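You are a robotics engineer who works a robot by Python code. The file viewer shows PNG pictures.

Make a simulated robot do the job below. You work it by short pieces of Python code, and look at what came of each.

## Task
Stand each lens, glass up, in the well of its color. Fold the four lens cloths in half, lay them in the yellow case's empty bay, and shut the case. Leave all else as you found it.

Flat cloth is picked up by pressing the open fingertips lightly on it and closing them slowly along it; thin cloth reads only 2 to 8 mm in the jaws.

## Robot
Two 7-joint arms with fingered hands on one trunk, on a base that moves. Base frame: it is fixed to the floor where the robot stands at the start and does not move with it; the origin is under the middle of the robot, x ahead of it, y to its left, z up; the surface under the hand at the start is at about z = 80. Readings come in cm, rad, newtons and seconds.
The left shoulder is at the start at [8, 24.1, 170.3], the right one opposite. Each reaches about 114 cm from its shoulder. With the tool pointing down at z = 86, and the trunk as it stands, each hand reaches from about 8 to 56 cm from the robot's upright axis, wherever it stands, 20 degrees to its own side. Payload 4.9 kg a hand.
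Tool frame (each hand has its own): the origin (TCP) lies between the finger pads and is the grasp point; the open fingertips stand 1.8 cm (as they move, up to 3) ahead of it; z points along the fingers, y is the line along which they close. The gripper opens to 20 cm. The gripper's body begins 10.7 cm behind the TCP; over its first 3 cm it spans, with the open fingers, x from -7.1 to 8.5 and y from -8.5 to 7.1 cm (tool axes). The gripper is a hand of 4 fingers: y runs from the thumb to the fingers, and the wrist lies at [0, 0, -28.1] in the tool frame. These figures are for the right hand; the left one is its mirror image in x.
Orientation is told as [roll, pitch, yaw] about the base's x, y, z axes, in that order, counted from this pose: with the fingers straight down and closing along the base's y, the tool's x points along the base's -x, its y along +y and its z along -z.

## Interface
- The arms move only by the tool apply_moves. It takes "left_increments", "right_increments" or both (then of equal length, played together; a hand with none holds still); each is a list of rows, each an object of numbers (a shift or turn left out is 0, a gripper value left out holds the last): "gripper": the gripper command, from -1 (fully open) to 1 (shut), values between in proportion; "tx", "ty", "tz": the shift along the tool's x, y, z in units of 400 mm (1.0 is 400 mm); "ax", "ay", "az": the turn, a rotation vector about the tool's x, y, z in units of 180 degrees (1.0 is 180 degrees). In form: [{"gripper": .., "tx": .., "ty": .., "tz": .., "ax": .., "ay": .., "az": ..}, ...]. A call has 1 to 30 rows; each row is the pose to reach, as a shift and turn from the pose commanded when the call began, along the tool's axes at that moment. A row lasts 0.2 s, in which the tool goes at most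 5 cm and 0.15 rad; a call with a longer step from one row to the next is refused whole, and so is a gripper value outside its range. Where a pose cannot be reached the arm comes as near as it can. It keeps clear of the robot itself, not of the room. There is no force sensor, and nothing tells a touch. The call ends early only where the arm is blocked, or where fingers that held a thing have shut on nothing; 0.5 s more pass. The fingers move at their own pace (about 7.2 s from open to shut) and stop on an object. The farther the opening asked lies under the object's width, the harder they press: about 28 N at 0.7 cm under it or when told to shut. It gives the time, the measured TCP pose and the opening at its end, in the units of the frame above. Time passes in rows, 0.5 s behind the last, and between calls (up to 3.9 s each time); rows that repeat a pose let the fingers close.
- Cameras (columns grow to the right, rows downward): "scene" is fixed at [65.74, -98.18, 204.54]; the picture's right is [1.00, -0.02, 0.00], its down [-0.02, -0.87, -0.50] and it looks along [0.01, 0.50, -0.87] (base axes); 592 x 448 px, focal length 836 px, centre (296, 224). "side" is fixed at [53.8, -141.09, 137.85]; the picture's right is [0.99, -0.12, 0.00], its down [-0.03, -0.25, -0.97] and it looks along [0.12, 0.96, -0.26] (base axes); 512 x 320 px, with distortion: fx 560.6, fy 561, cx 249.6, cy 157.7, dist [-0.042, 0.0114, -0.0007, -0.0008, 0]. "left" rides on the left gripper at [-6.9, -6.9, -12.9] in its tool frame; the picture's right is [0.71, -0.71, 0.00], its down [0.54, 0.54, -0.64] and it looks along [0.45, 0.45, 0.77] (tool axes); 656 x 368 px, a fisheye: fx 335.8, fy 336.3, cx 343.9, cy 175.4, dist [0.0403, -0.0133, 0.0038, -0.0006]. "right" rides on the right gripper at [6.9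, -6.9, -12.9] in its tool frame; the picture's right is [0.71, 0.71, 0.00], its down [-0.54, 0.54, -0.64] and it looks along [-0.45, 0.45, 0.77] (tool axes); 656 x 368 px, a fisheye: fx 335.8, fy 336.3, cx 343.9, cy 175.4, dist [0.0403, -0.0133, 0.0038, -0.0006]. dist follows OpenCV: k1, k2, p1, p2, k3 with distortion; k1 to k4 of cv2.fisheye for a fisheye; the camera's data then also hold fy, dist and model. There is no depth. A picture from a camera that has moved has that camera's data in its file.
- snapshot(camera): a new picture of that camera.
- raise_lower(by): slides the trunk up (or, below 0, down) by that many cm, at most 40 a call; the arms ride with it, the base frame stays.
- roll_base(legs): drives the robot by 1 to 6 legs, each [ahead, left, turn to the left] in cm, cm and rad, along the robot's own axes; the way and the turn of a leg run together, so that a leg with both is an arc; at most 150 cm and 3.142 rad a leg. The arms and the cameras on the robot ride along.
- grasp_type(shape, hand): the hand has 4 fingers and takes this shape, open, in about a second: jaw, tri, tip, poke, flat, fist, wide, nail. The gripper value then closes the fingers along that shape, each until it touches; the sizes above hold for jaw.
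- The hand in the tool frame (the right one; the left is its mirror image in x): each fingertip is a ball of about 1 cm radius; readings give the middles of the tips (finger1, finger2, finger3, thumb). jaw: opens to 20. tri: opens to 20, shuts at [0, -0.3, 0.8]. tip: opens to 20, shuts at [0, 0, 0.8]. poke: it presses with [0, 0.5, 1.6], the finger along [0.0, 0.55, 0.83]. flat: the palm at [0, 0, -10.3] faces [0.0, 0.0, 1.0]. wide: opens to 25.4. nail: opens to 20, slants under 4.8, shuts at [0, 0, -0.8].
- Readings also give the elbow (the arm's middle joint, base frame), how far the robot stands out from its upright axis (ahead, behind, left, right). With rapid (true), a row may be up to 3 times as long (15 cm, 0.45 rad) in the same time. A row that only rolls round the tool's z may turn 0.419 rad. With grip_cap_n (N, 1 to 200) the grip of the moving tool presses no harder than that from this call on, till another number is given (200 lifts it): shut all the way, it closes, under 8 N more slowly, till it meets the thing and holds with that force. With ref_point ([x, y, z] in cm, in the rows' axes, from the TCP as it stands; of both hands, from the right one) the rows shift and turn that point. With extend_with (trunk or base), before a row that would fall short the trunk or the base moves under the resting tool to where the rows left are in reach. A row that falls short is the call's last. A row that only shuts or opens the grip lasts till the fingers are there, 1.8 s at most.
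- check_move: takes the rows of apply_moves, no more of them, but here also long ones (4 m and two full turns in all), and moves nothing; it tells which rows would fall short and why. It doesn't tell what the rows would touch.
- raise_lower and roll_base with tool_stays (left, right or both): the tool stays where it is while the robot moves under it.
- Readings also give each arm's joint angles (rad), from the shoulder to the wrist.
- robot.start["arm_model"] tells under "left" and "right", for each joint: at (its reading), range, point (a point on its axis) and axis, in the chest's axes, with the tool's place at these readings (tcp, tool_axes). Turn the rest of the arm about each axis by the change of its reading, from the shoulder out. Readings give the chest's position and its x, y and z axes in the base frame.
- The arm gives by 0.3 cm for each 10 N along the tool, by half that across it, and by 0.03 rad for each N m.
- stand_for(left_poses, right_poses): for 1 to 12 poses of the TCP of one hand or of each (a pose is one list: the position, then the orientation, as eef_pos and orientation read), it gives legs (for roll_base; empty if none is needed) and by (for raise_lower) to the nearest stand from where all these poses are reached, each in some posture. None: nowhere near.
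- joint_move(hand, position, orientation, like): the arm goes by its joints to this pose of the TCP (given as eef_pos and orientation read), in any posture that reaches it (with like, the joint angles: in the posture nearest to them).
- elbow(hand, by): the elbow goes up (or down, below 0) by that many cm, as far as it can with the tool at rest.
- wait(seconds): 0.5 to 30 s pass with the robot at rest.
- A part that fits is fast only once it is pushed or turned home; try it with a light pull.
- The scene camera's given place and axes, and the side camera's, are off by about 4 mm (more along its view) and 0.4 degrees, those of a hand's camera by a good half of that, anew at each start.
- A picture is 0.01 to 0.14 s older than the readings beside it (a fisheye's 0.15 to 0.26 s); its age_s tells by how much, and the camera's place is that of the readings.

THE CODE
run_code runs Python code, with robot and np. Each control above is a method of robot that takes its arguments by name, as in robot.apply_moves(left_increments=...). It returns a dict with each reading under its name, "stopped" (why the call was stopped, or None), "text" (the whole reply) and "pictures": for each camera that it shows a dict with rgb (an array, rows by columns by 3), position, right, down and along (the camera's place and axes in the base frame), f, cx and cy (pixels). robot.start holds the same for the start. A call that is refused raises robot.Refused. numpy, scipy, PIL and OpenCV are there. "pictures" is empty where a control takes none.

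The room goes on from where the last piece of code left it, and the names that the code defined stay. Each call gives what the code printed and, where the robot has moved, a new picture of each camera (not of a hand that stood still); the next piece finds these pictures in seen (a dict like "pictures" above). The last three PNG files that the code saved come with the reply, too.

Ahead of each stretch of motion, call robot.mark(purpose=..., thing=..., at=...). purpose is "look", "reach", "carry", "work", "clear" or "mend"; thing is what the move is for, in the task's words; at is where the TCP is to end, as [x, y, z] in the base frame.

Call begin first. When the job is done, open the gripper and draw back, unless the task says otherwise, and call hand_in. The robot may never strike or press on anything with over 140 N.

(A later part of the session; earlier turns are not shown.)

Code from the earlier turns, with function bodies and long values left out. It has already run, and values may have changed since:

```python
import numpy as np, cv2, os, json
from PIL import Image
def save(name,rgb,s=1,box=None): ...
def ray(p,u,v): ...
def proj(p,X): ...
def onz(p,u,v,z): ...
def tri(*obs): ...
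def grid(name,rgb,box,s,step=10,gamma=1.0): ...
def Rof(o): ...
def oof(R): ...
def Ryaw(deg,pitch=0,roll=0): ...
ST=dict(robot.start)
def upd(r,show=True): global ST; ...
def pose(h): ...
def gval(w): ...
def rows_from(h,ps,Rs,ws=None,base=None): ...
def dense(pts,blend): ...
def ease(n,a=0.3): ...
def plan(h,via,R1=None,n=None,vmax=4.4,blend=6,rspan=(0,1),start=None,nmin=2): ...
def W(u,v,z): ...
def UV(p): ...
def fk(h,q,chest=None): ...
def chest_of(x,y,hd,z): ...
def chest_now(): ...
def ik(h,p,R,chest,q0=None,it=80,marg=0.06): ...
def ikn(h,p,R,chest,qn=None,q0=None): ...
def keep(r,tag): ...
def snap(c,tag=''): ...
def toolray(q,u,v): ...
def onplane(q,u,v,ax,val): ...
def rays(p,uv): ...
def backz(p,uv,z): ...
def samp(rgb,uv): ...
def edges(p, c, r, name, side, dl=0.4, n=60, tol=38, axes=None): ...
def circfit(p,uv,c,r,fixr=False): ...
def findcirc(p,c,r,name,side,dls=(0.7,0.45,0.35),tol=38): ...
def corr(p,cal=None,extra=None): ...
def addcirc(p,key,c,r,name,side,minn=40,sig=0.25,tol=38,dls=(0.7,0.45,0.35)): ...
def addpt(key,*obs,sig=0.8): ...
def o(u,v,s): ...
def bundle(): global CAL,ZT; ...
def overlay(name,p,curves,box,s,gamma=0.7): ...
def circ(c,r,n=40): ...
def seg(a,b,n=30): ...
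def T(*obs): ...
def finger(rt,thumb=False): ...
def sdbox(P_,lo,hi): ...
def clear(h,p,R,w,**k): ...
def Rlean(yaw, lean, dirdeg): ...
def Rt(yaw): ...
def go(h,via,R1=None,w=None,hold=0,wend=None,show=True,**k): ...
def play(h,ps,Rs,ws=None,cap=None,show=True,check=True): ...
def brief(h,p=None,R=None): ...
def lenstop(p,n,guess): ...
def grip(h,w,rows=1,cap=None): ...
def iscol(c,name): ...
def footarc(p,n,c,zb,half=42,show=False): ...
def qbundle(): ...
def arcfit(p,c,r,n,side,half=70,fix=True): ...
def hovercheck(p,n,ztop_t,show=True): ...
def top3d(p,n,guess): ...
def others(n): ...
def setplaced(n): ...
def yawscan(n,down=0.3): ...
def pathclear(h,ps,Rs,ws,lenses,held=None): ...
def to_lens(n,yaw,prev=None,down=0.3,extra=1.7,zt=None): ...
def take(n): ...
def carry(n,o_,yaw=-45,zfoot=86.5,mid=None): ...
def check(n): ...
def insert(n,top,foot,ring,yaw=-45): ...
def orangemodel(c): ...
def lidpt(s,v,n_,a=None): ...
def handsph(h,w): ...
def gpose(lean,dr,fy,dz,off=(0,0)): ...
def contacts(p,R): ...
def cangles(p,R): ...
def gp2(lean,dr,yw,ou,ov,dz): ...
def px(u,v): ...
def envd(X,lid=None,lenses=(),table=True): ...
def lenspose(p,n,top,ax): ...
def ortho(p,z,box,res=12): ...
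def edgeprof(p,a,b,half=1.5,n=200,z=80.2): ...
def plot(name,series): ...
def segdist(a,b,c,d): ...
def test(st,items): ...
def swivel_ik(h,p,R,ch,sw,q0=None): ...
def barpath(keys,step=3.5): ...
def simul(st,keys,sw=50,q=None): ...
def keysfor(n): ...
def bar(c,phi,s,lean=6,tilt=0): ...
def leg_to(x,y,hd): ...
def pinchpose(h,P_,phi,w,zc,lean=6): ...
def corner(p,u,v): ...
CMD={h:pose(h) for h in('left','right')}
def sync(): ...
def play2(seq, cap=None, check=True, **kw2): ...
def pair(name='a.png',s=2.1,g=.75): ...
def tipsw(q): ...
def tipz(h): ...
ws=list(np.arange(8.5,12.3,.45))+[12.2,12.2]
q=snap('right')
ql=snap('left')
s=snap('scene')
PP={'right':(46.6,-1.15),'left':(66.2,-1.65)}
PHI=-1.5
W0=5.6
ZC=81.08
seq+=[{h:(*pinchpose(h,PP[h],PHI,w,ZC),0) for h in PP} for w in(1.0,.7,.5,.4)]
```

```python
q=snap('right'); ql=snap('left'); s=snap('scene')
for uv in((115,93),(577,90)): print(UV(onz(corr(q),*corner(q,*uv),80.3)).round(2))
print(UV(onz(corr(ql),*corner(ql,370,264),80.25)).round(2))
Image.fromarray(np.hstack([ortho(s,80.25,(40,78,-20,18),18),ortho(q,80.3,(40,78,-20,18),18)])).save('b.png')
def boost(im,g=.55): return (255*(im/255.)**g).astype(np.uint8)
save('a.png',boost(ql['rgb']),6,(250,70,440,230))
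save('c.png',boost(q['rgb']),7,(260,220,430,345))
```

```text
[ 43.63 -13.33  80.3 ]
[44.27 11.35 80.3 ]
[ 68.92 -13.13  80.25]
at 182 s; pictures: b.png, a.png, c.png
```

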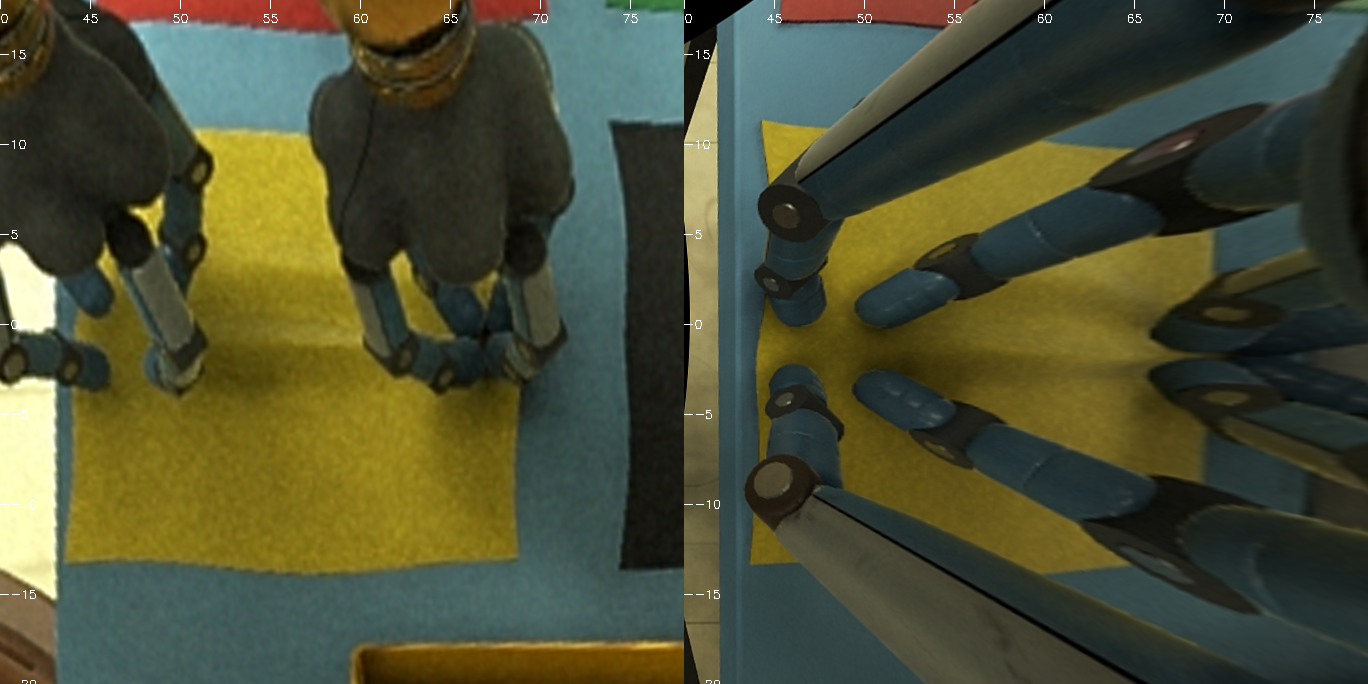

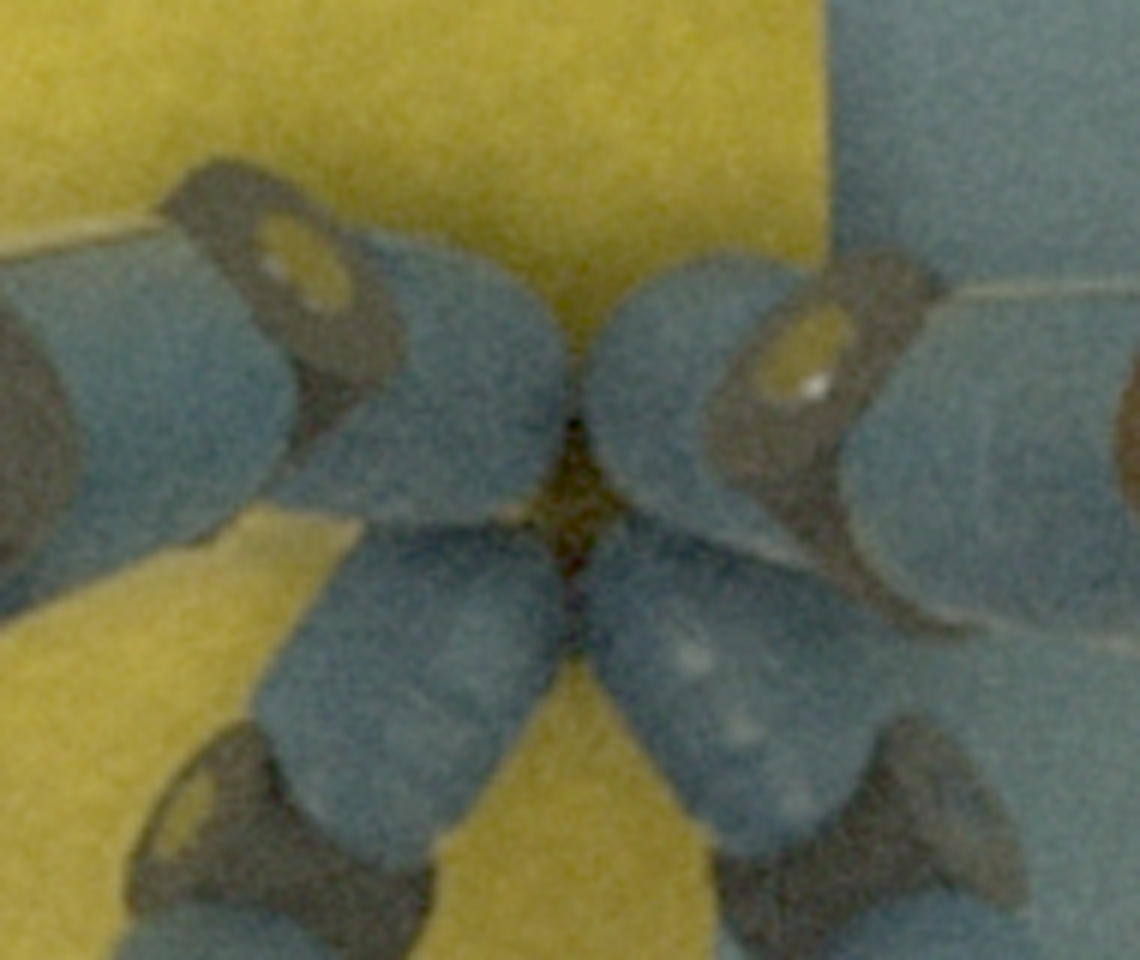

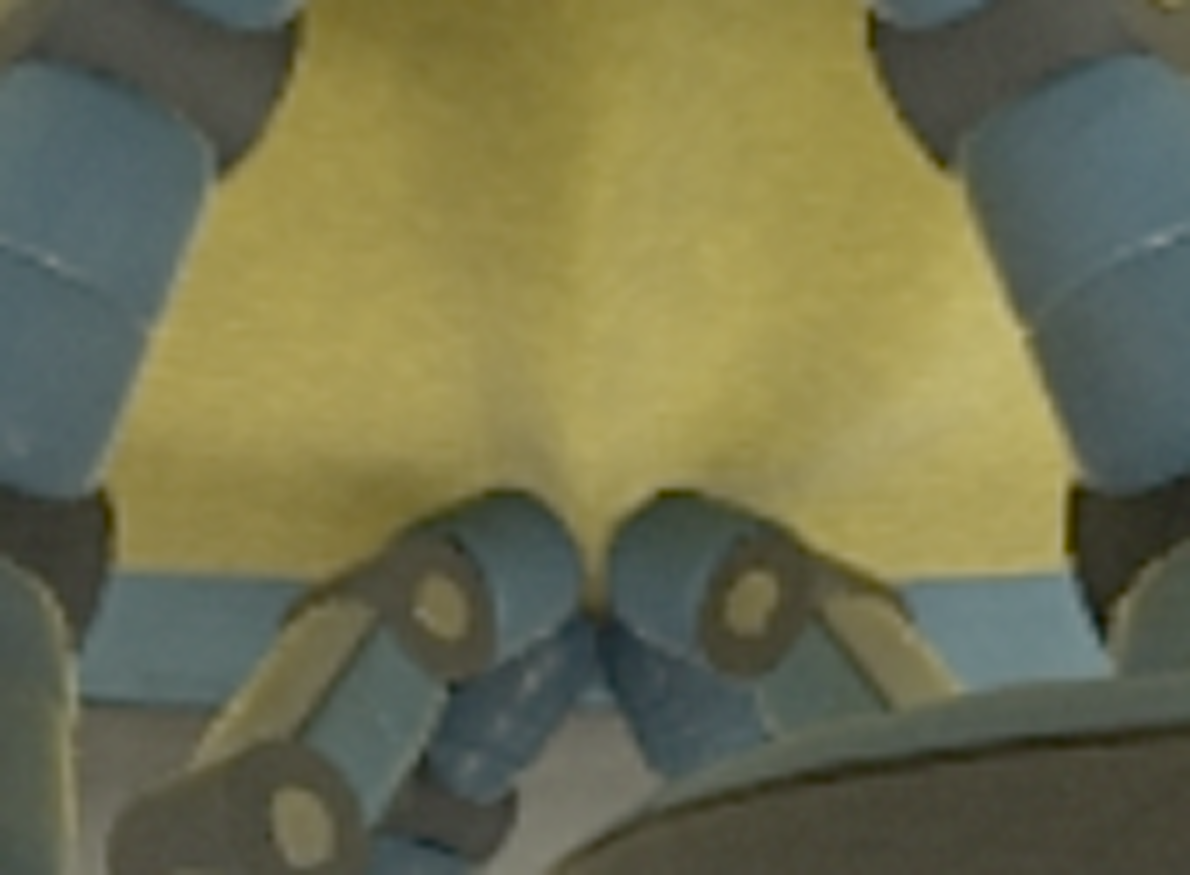

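```python
PP0=dict(PP); PP={'right':(47.0,-1.05),'left':(66.2,-1.62)}; W0=11
robot.mark(purpose='mend',thing='yellow lens cloth',at=[float(x) for x in pinchpose('right',PP['right'],PHI,W0,ZC)[0]])
seq=[{h:(*pinchpose(h,PP0[h],PHI,.4,z),w0) for h,w0 in(('right',4.6),('left',2.6))} for z in(81.4,82.0,82.6)]
seq+=[{h:(*pinchpose(h,PP[h],PHI,w,82.6),W0) for h in PP} for w in np.linspace(.4,W0,16)[1:]]
seq+=[{h:(*pinchpose(h,PP[h],PHI,W0,z),W0) for h in PP} for z in(82.1,81.6,81.25,ZC)]
play2(seq,cap=3)
robot.mark(purpose='work',thing='yellow lens cloth',at=[float(x) for x in pinchpose('right',PP['right'],PHI,1.5,ZC)[0]])
seq=[{h:(*pinchpose(h,PP[h],PHI,w,ZC),w) for h in PP} for w in np.arange(W0-.33,5.5,-.33)]
play2(seq,cap=3)
for h in PP: print(h,tipz(h))
pair()
```

```text
right t=186.8 uv=[51.47 -1.18 82.39] rpy=[  4.   -3.9 -52.9] w=10.96 err=[-0.02 -0.01  0.03] rot=[0.1 0.4 0.1] chest z 145.93
     [[6.4, 0.01, 0.8], [0.03, 6.35, 0.75], [-6.5, -0.02, 0.85], [-0.09, -6.52, 0.82]]
left t=186.8 uv=[70.66 -1.75 82.4 ] rpy=[ -4.    4.2 126.8] w=10.96 err=[-0.03 -0.01  0.04] rot=[-0.1  0.2 -0.3] chest z 145.93
     [[-6.41, 0.01, 0.77], [-0.05, 6.41, 0.79], [6.41, 0.01, 0.76], [0.03, -6.5, 0.86]]
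right t=190.4 uv=[49.58 -1.14 82.16] rpy=[  4.   -4.1 -52.9] w=7.1 err=[-0.05 -0.02 -0.  ] rot=[-0.1  0.3  0.1] chest z 145.91
     [[4.25, 0.09, 0.72], [-0.08, 4.06, 0.7], [-4.25, 0.03, 0.64], [-0.02, -4.29, 0.7]]
left t=190.4 uv=[68.84 -1.69 82.15] rpy=[ -4.    4.4 126.9] w=6.8 err=[ 0.01  0.   -0.01] rot=[-0.3  0.1 -0.2] chest z 145.91
     [[-3.97, -0.05, 0.67], [0.07, 4.08, 0.7], [4.01, 0.07, 0.75], [0.02, -4.11, 0.69]]
right [[46.81, 2.0, 81.14], [52.64, 1.6, 81.75], [52.58, -4.2, 81.83], [46.57, -4.11, 81.17]]
left [[66.24, 1.23, 81.18], [66.01, -4.55, 81.17], [71.61, -4.65, 81.71], [71.9, 1.12, 81.75]]
at 191 s; pictures: scene, right, left, side, a.png
```

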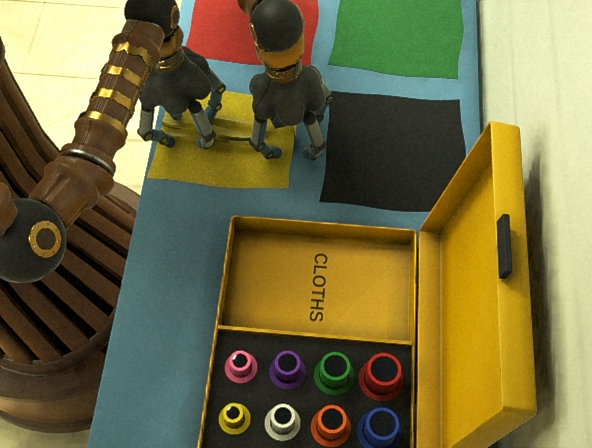

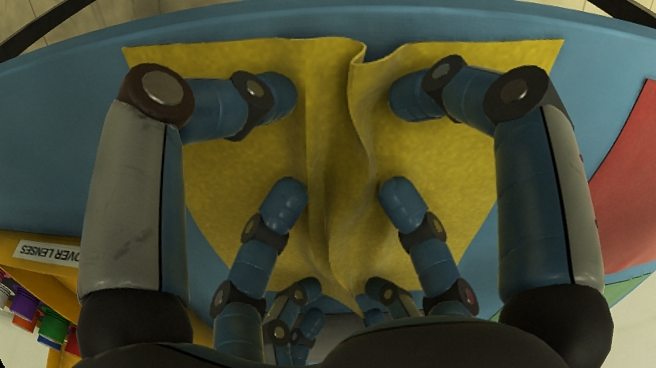

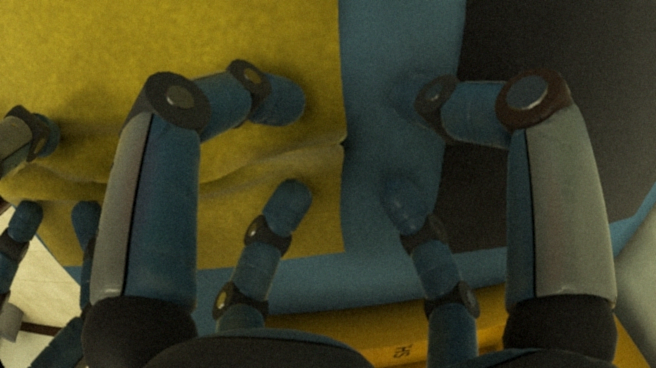

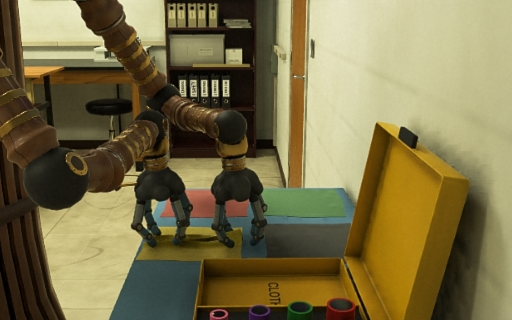

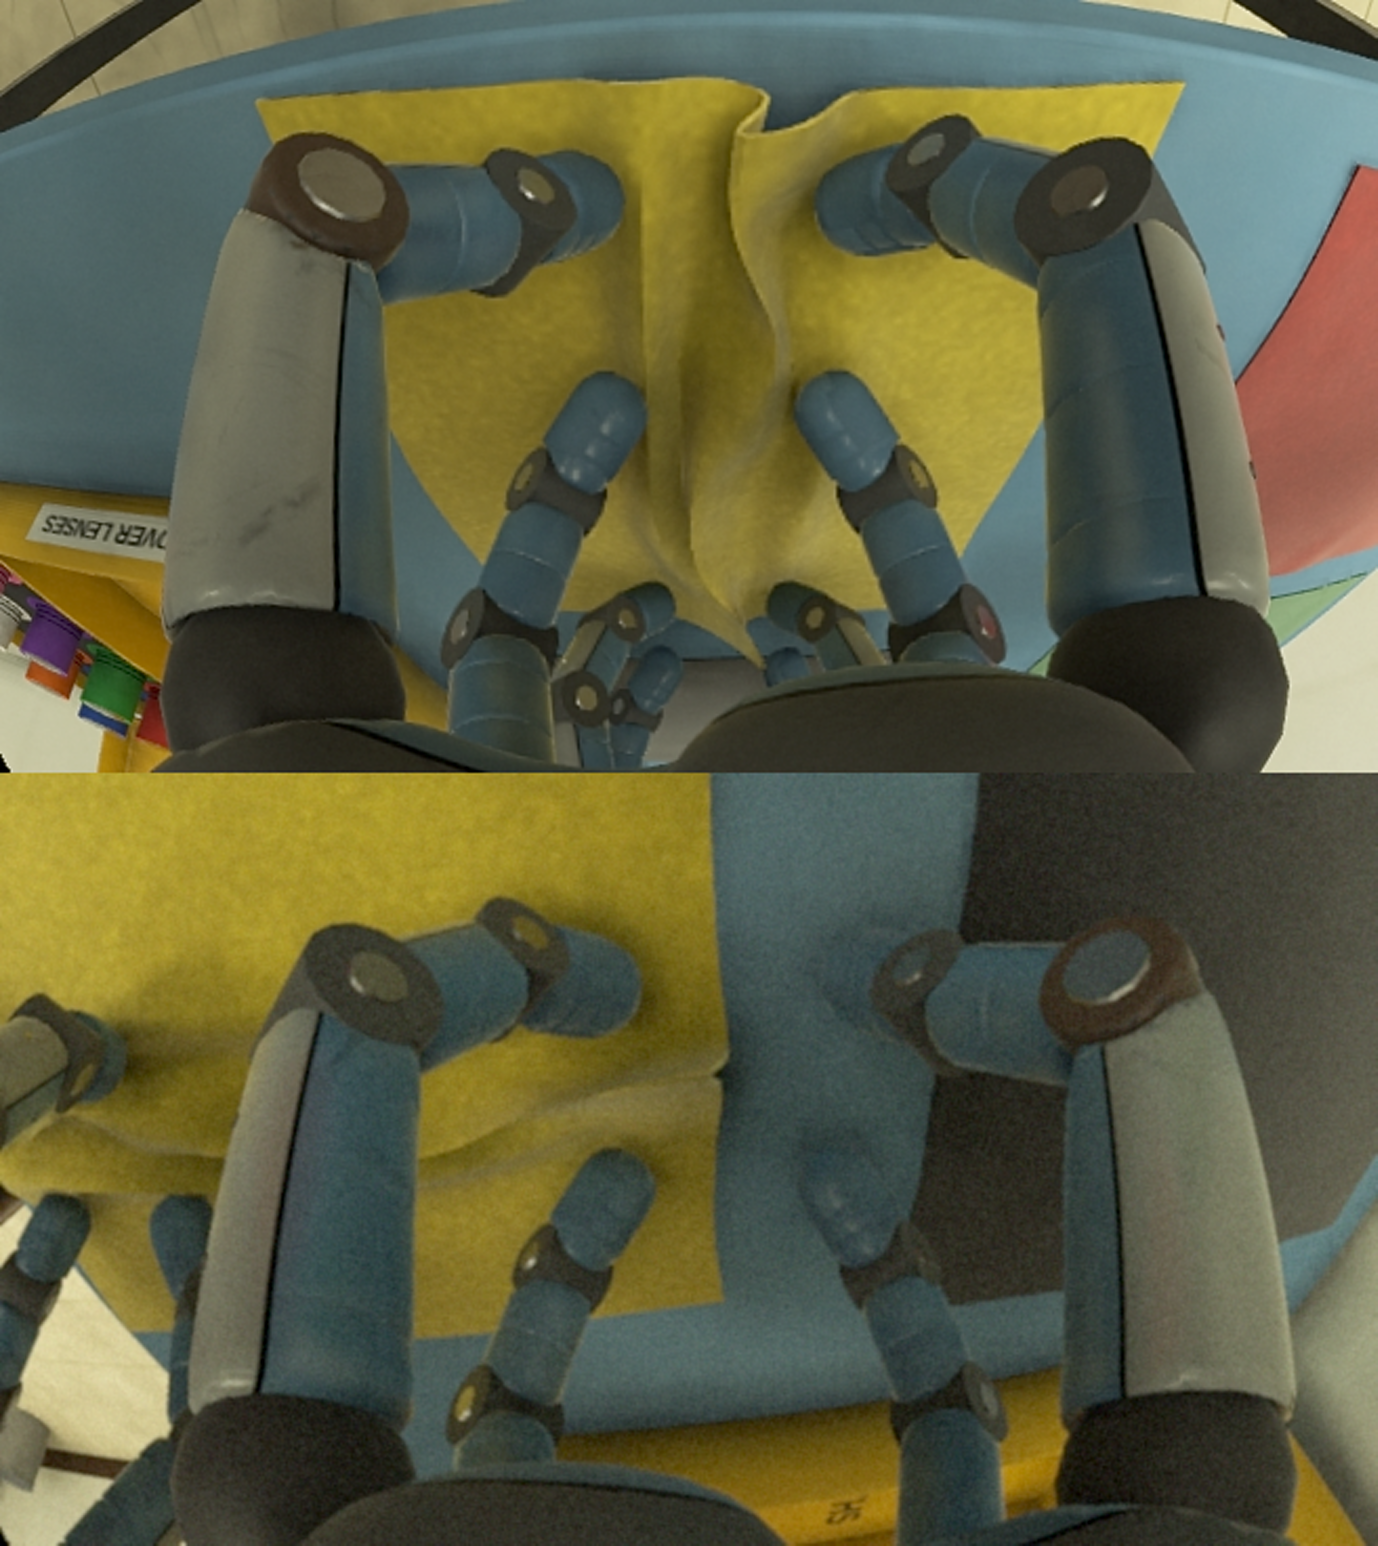

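```python
ZC=81.14
seq=[{h:(*pinchpose(h,PP[h],PHI,w+.5,ZC),0) for h in PP} for w in np.linspace(5.4,2.4,12)]
play2(seq,cap=3)
for h in PP: print(h,tipz(h))
pair()
```

```text
right t=196.2 uv=[48.62 -1.13 82.12] rpy=[  4.   -4.1 -52.9] w=4.4 err=[-0.02 -0.04  0.  ] rot=[-0.1  0.3  0.1] chest z 145.95
     [[2.97, 0.1, 0.61], [-0.01, 2.79, 0.67], [-2.76, 0.0, 0.64], [-0.01, -2.95, 0.68]]
left t=196.2 uv=[68.07 -1.65 82.31] rpy=[ -4.1   4.7 126.9] w=0.0 err=[0.23 0.01 0.19] rot=[-0.4 -0.2 -0.1] chest z 145.95
     [[-1.83, -0.15, 0.84], [0.13, 1.36, 1.16], [1.15, -0.03, 1.21], [0.06, -0.89, 1.04]]
right [[46.72, 1.09, 81.31], [50.7, 0.78, 81.65], [50.57, -3.13, 81.68], [46.57, -3.18, 81.24]]
left [[67.02, -0.23, 81.34], [67.3, -2.69, 81.07], [69.01, -2.48, 81.2], [68.87, -1.09, 81.34]]
at 196 s; pictures: scene, right, left, side, a.png
```

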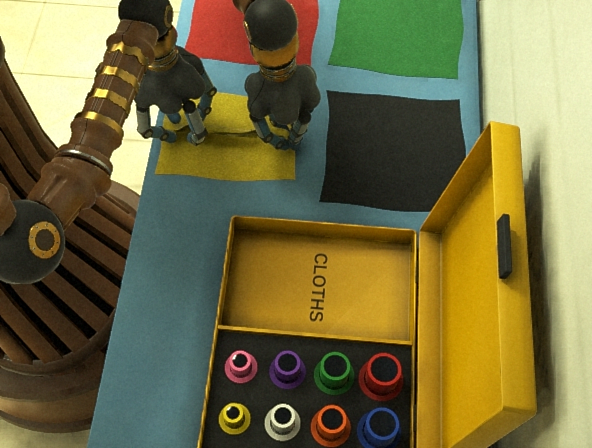

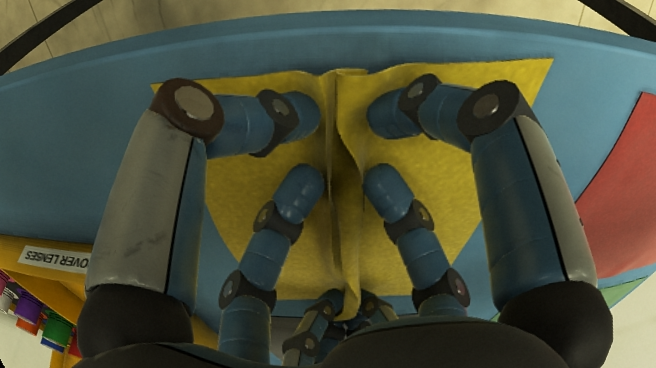

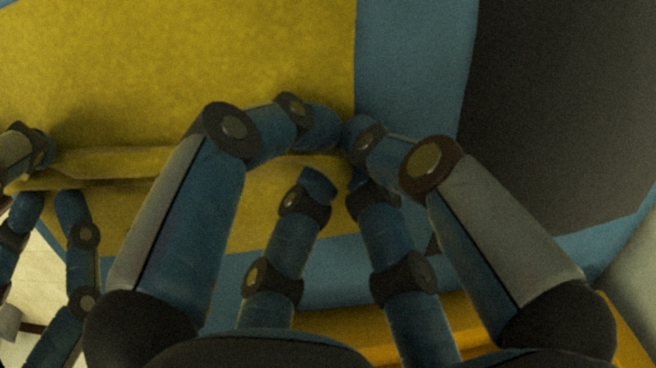

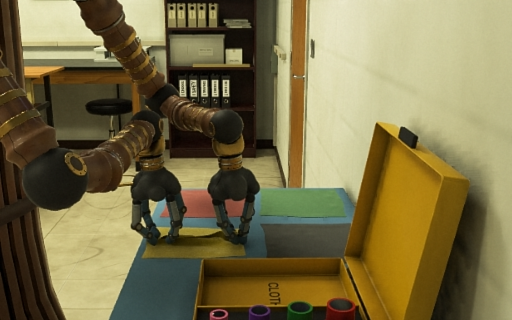

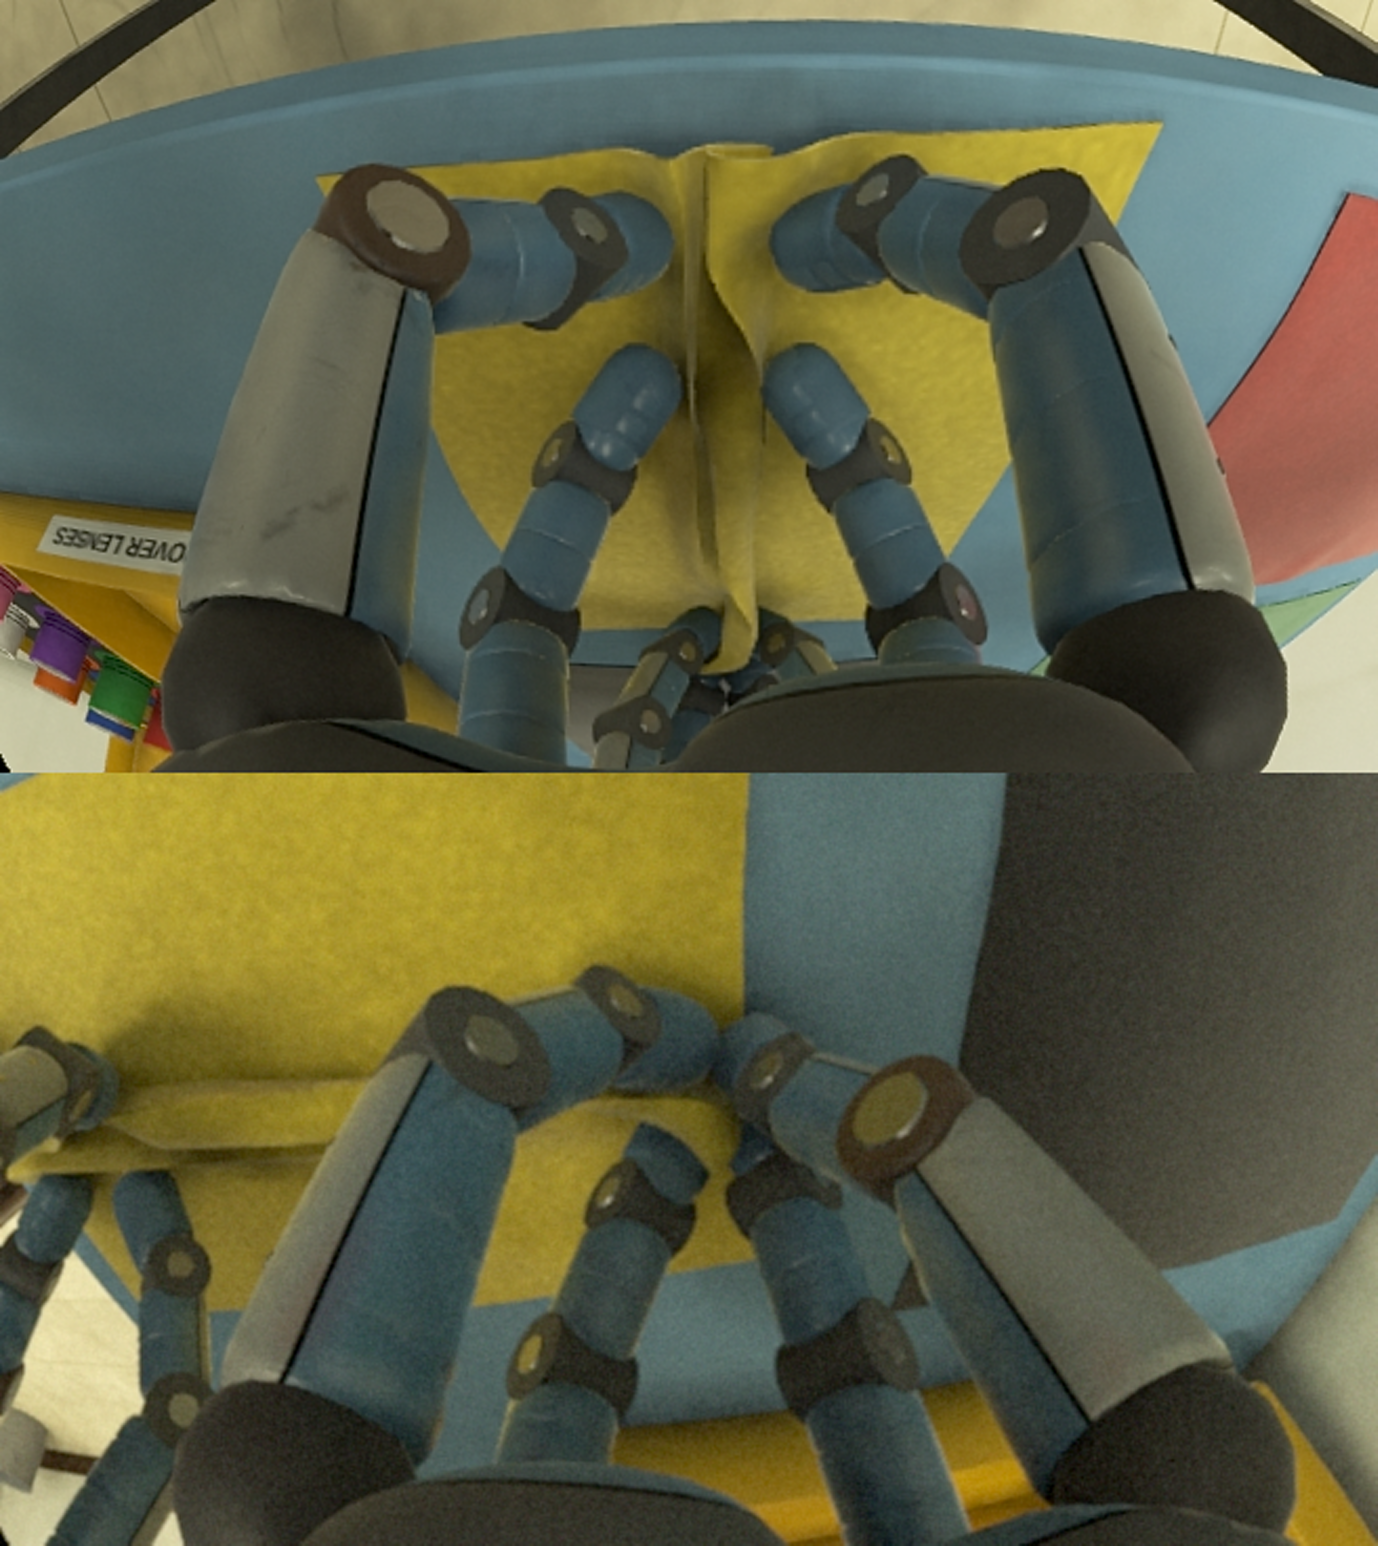

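```python
seq=[{'right':(*pinchpose('right',PP['right'],PHI,w,z),0)} for w,z in zip(np.linspace(2.9,2.0,8),[81.3,81.42,81.45,81.45,81.45,81.45,81.45,81.45])]
play2(seq,cap=3)
for h in PP: print(h,tipz(h),ST[h+'_gripper_width'])
pair()
```

```text
right t=198.4 uv=[48.34 -1.07 82.34] rpy=[  4.1  -4.1 -52.9] w=3.67 err=[ 0.02  0.01 -0.05] rot=[0.  0.2 0.1] chest z 145.95
     [[2.51, -0.03, 0.51], [-0.01, 2.39, 0.67], [-2.34, 0.0, 0.59], [-0.08, -2.61, 0.65]]
right [[46.65, 0.72, 81.65], [50.14, 0.57, 81.85], [50.0, -2.77, 81.92], [46.58, -2.93, 81.51]] 3.67
left [[67.01, -0.22, 81.34], [67.29, -2.68, 81.07], [69.0, -2.47, 81.2], [68.86, -1.08, 81.34]] 0.0
at 198 s; pictures: scene, right, side, a.png
```

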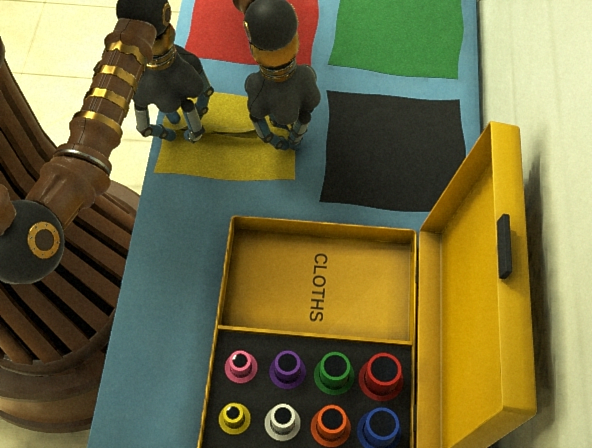

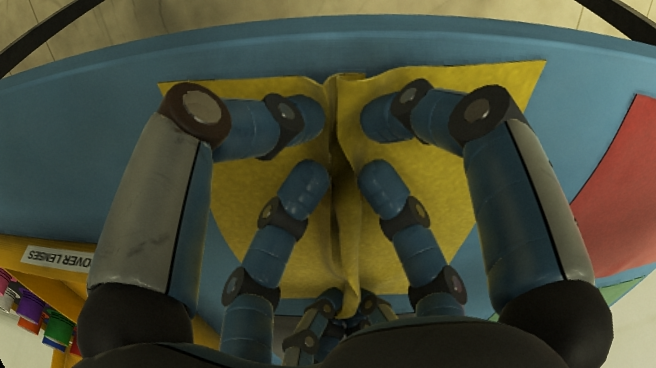

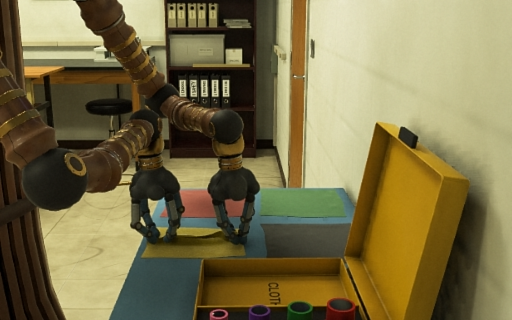

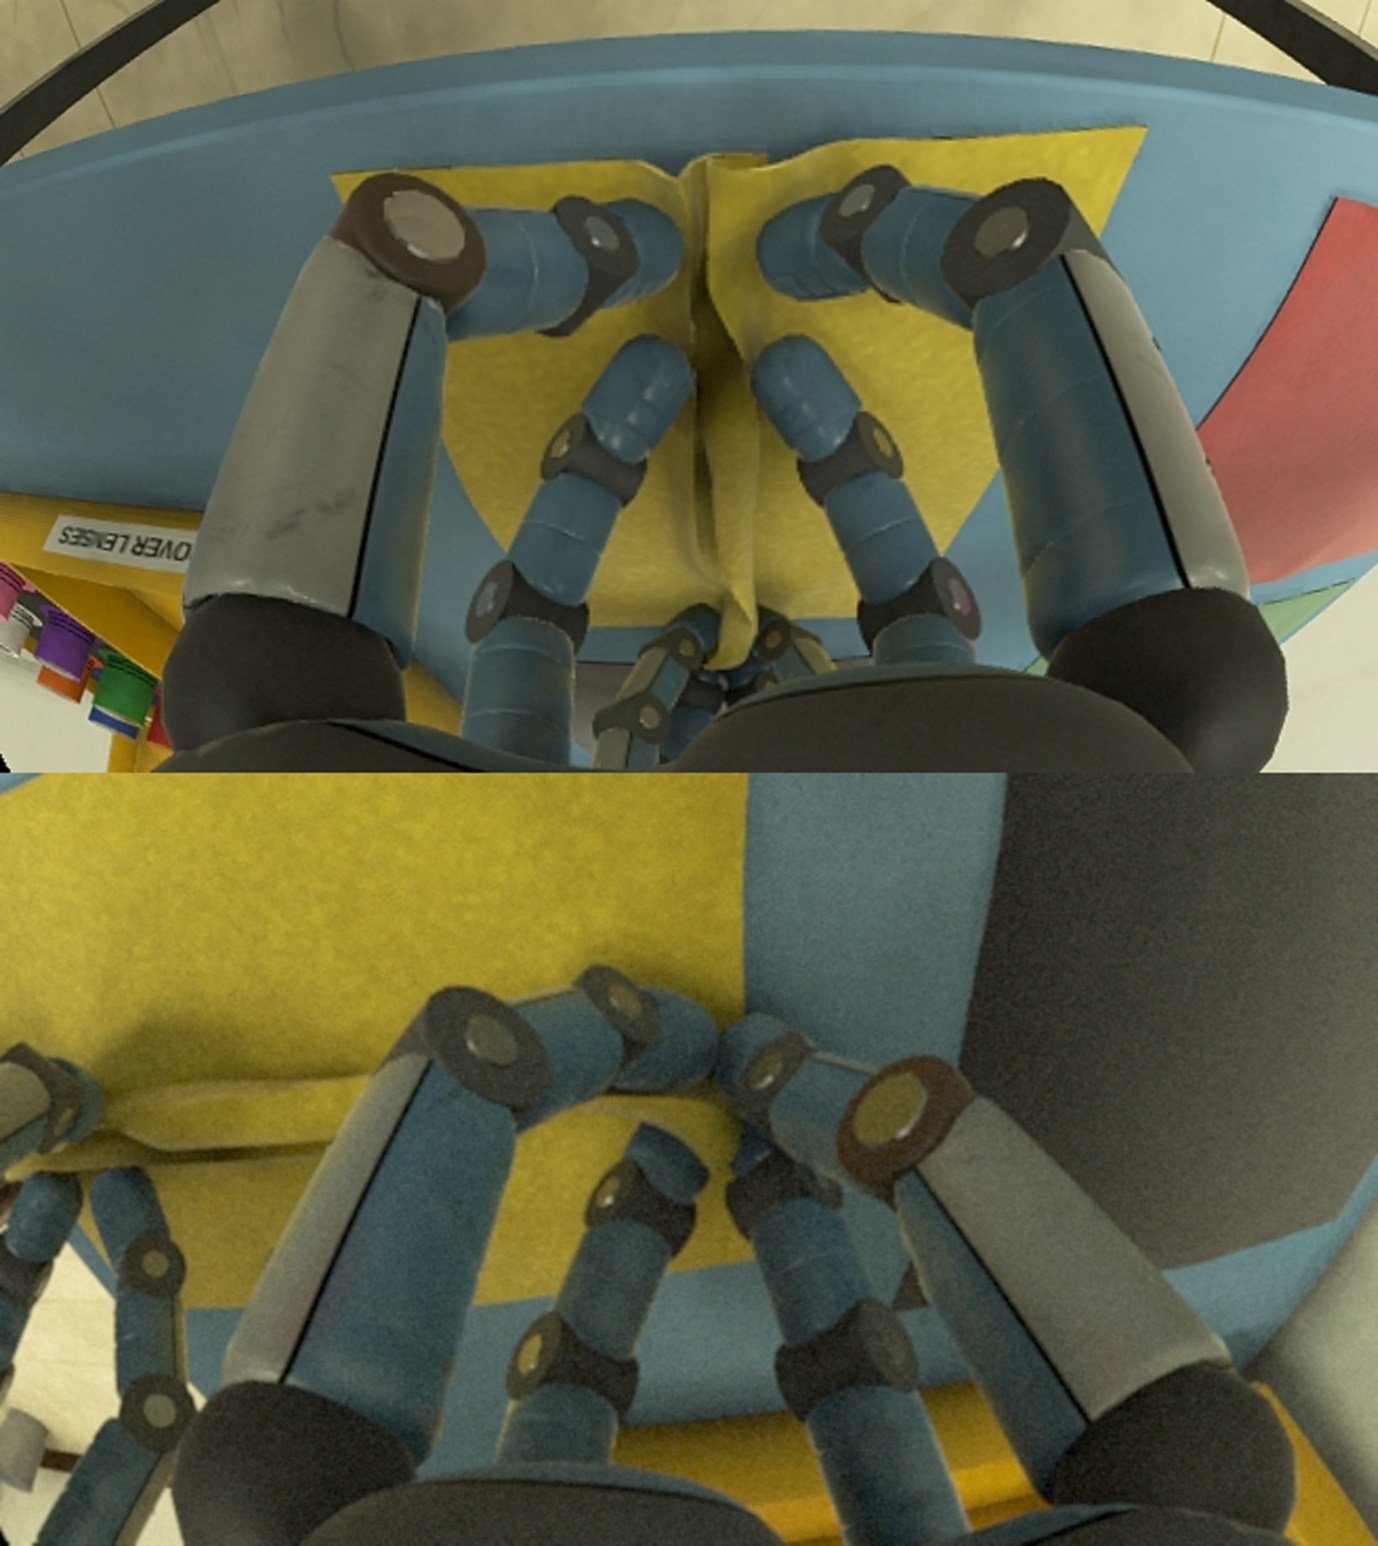

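```python
seq=[{'right':(*pinchpose('right',PP['right'],PHI,w,z),0)} for w,z in zip(np.linspace(1.9,1.4,6),[81.4,81.3,81.25,81.2,81.2,81.2])]
play2(seq,cap=15)
for h in PP: print(h,tipz(h),ST[h+'_gripper_width'],ST[h+'_fingertips'])
pair()
```

```text
right t=200.1 uv=[48.09 -1.08 82.11] rpy=[  4.1  -4.1 -52.9] w=2.27 err=[-0.02 -0.   -0.01] rot=[0.  0.2 0.1] chest z 145.95
     [[0.92, 0.02, 0.19], [-0.02, 1.1, 0.21], [-0.98, -0.17, 0.16], [-0.03, -1.19, 0.23]]
right [[47.49, -0.4, 81.86], [48.92, -0.34, 81.98], [48.65, -1.91, 82.01], [47.27, -1.92, 81.8]] 2.27 [[0.92, 0.02, 0.19], [-0.02, 1.1, 0.21], [-0.98, -0.17, 0.16], [-0.03, -1.19, 0.23]]
left [[67.01, -0.22, 81.34], [67.29, -2.68, 81.07], [69.0, -2.47, 81.2], [68.86, -1.08, 81.34]] 0.0 [[-1.83, -0.15, 0.84], [0.13, 1.36, 1.16], [1.15, -0.03, 1.21], [0.06, -0.89, 1.04]]
at 200 s; pictures: scene, right, side, a.png
```

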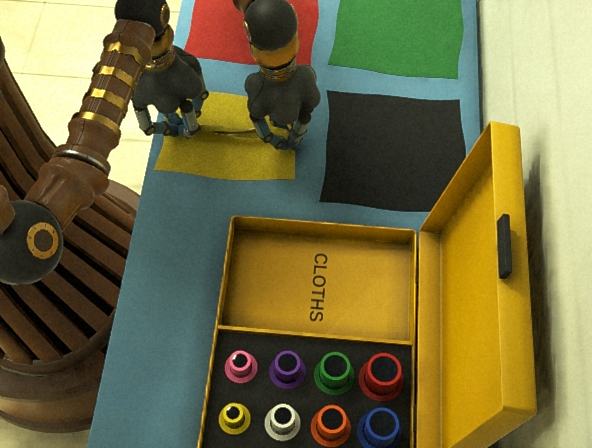

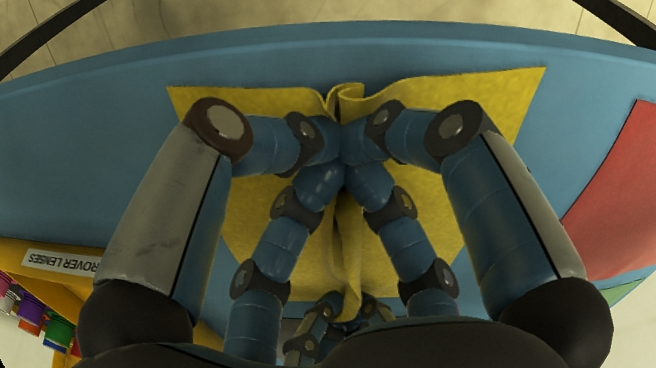

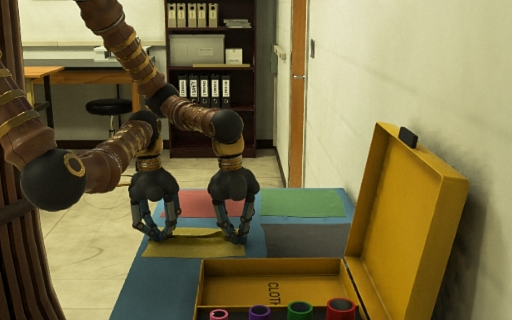

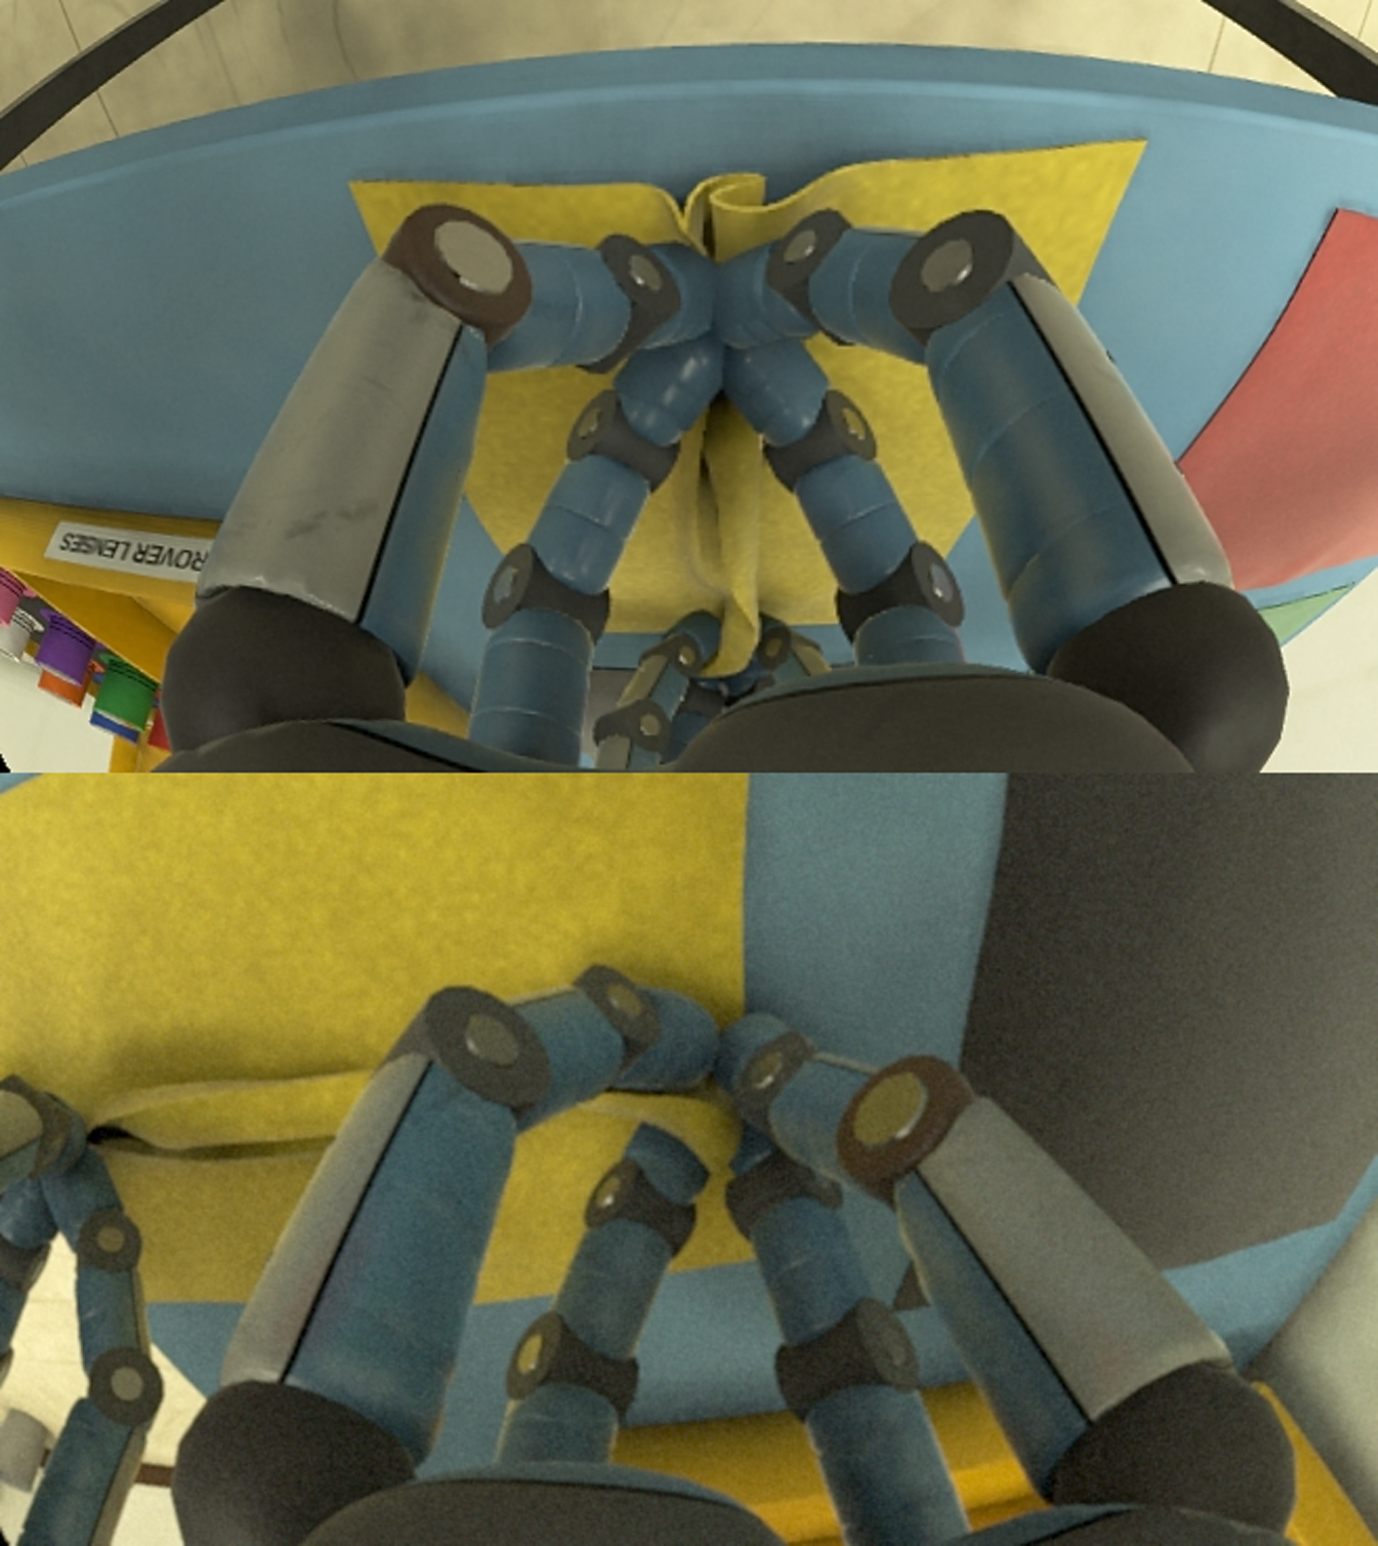

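```python
robot.mark(purpose='work',thing='yellow lens cloth',at=[float(x) for x in CMD['right'][0]+[0,0,12.4]])
seq=[{h:(CMD[h][0]+[0,0,dz],CMD[h][1],0) for h in PP} for dz in(.3,.8,1.5,2.3,3.1,3.7,4)]
play2(seq)
pair()
```

```text
right t=201.9 uv=[48.13 -1.07 86.07] rpy=[  4.1  -4.1 -52.9] w=2.08 err=[ 0.02  0.01 -0.05] rot=[0.  0.2 0.1] chest z 145.97
     [[0.92, 0.02, 0.19], [0.01, 1.09, 0.33], [-0.88, -0.09, 0.19], [0.0, -1.18, 0.43]]
left t=201.9 uv=[67.87 -1.6  86.09] rpy=[ -4.    4.4 126.9] w=0.0 err=[ 0.03  0.06 -0.03] rot=[-0.3  0.1 -0.2] chest z 145.97
     [[-1.83, -0.15, 0.84], [0.0, 1.24, 1.12], [1.08, 0.15, 1.35], [0.1, -0.71, 1.11]]
at 202 s; pictures: scene, right, left, side, a.png
```

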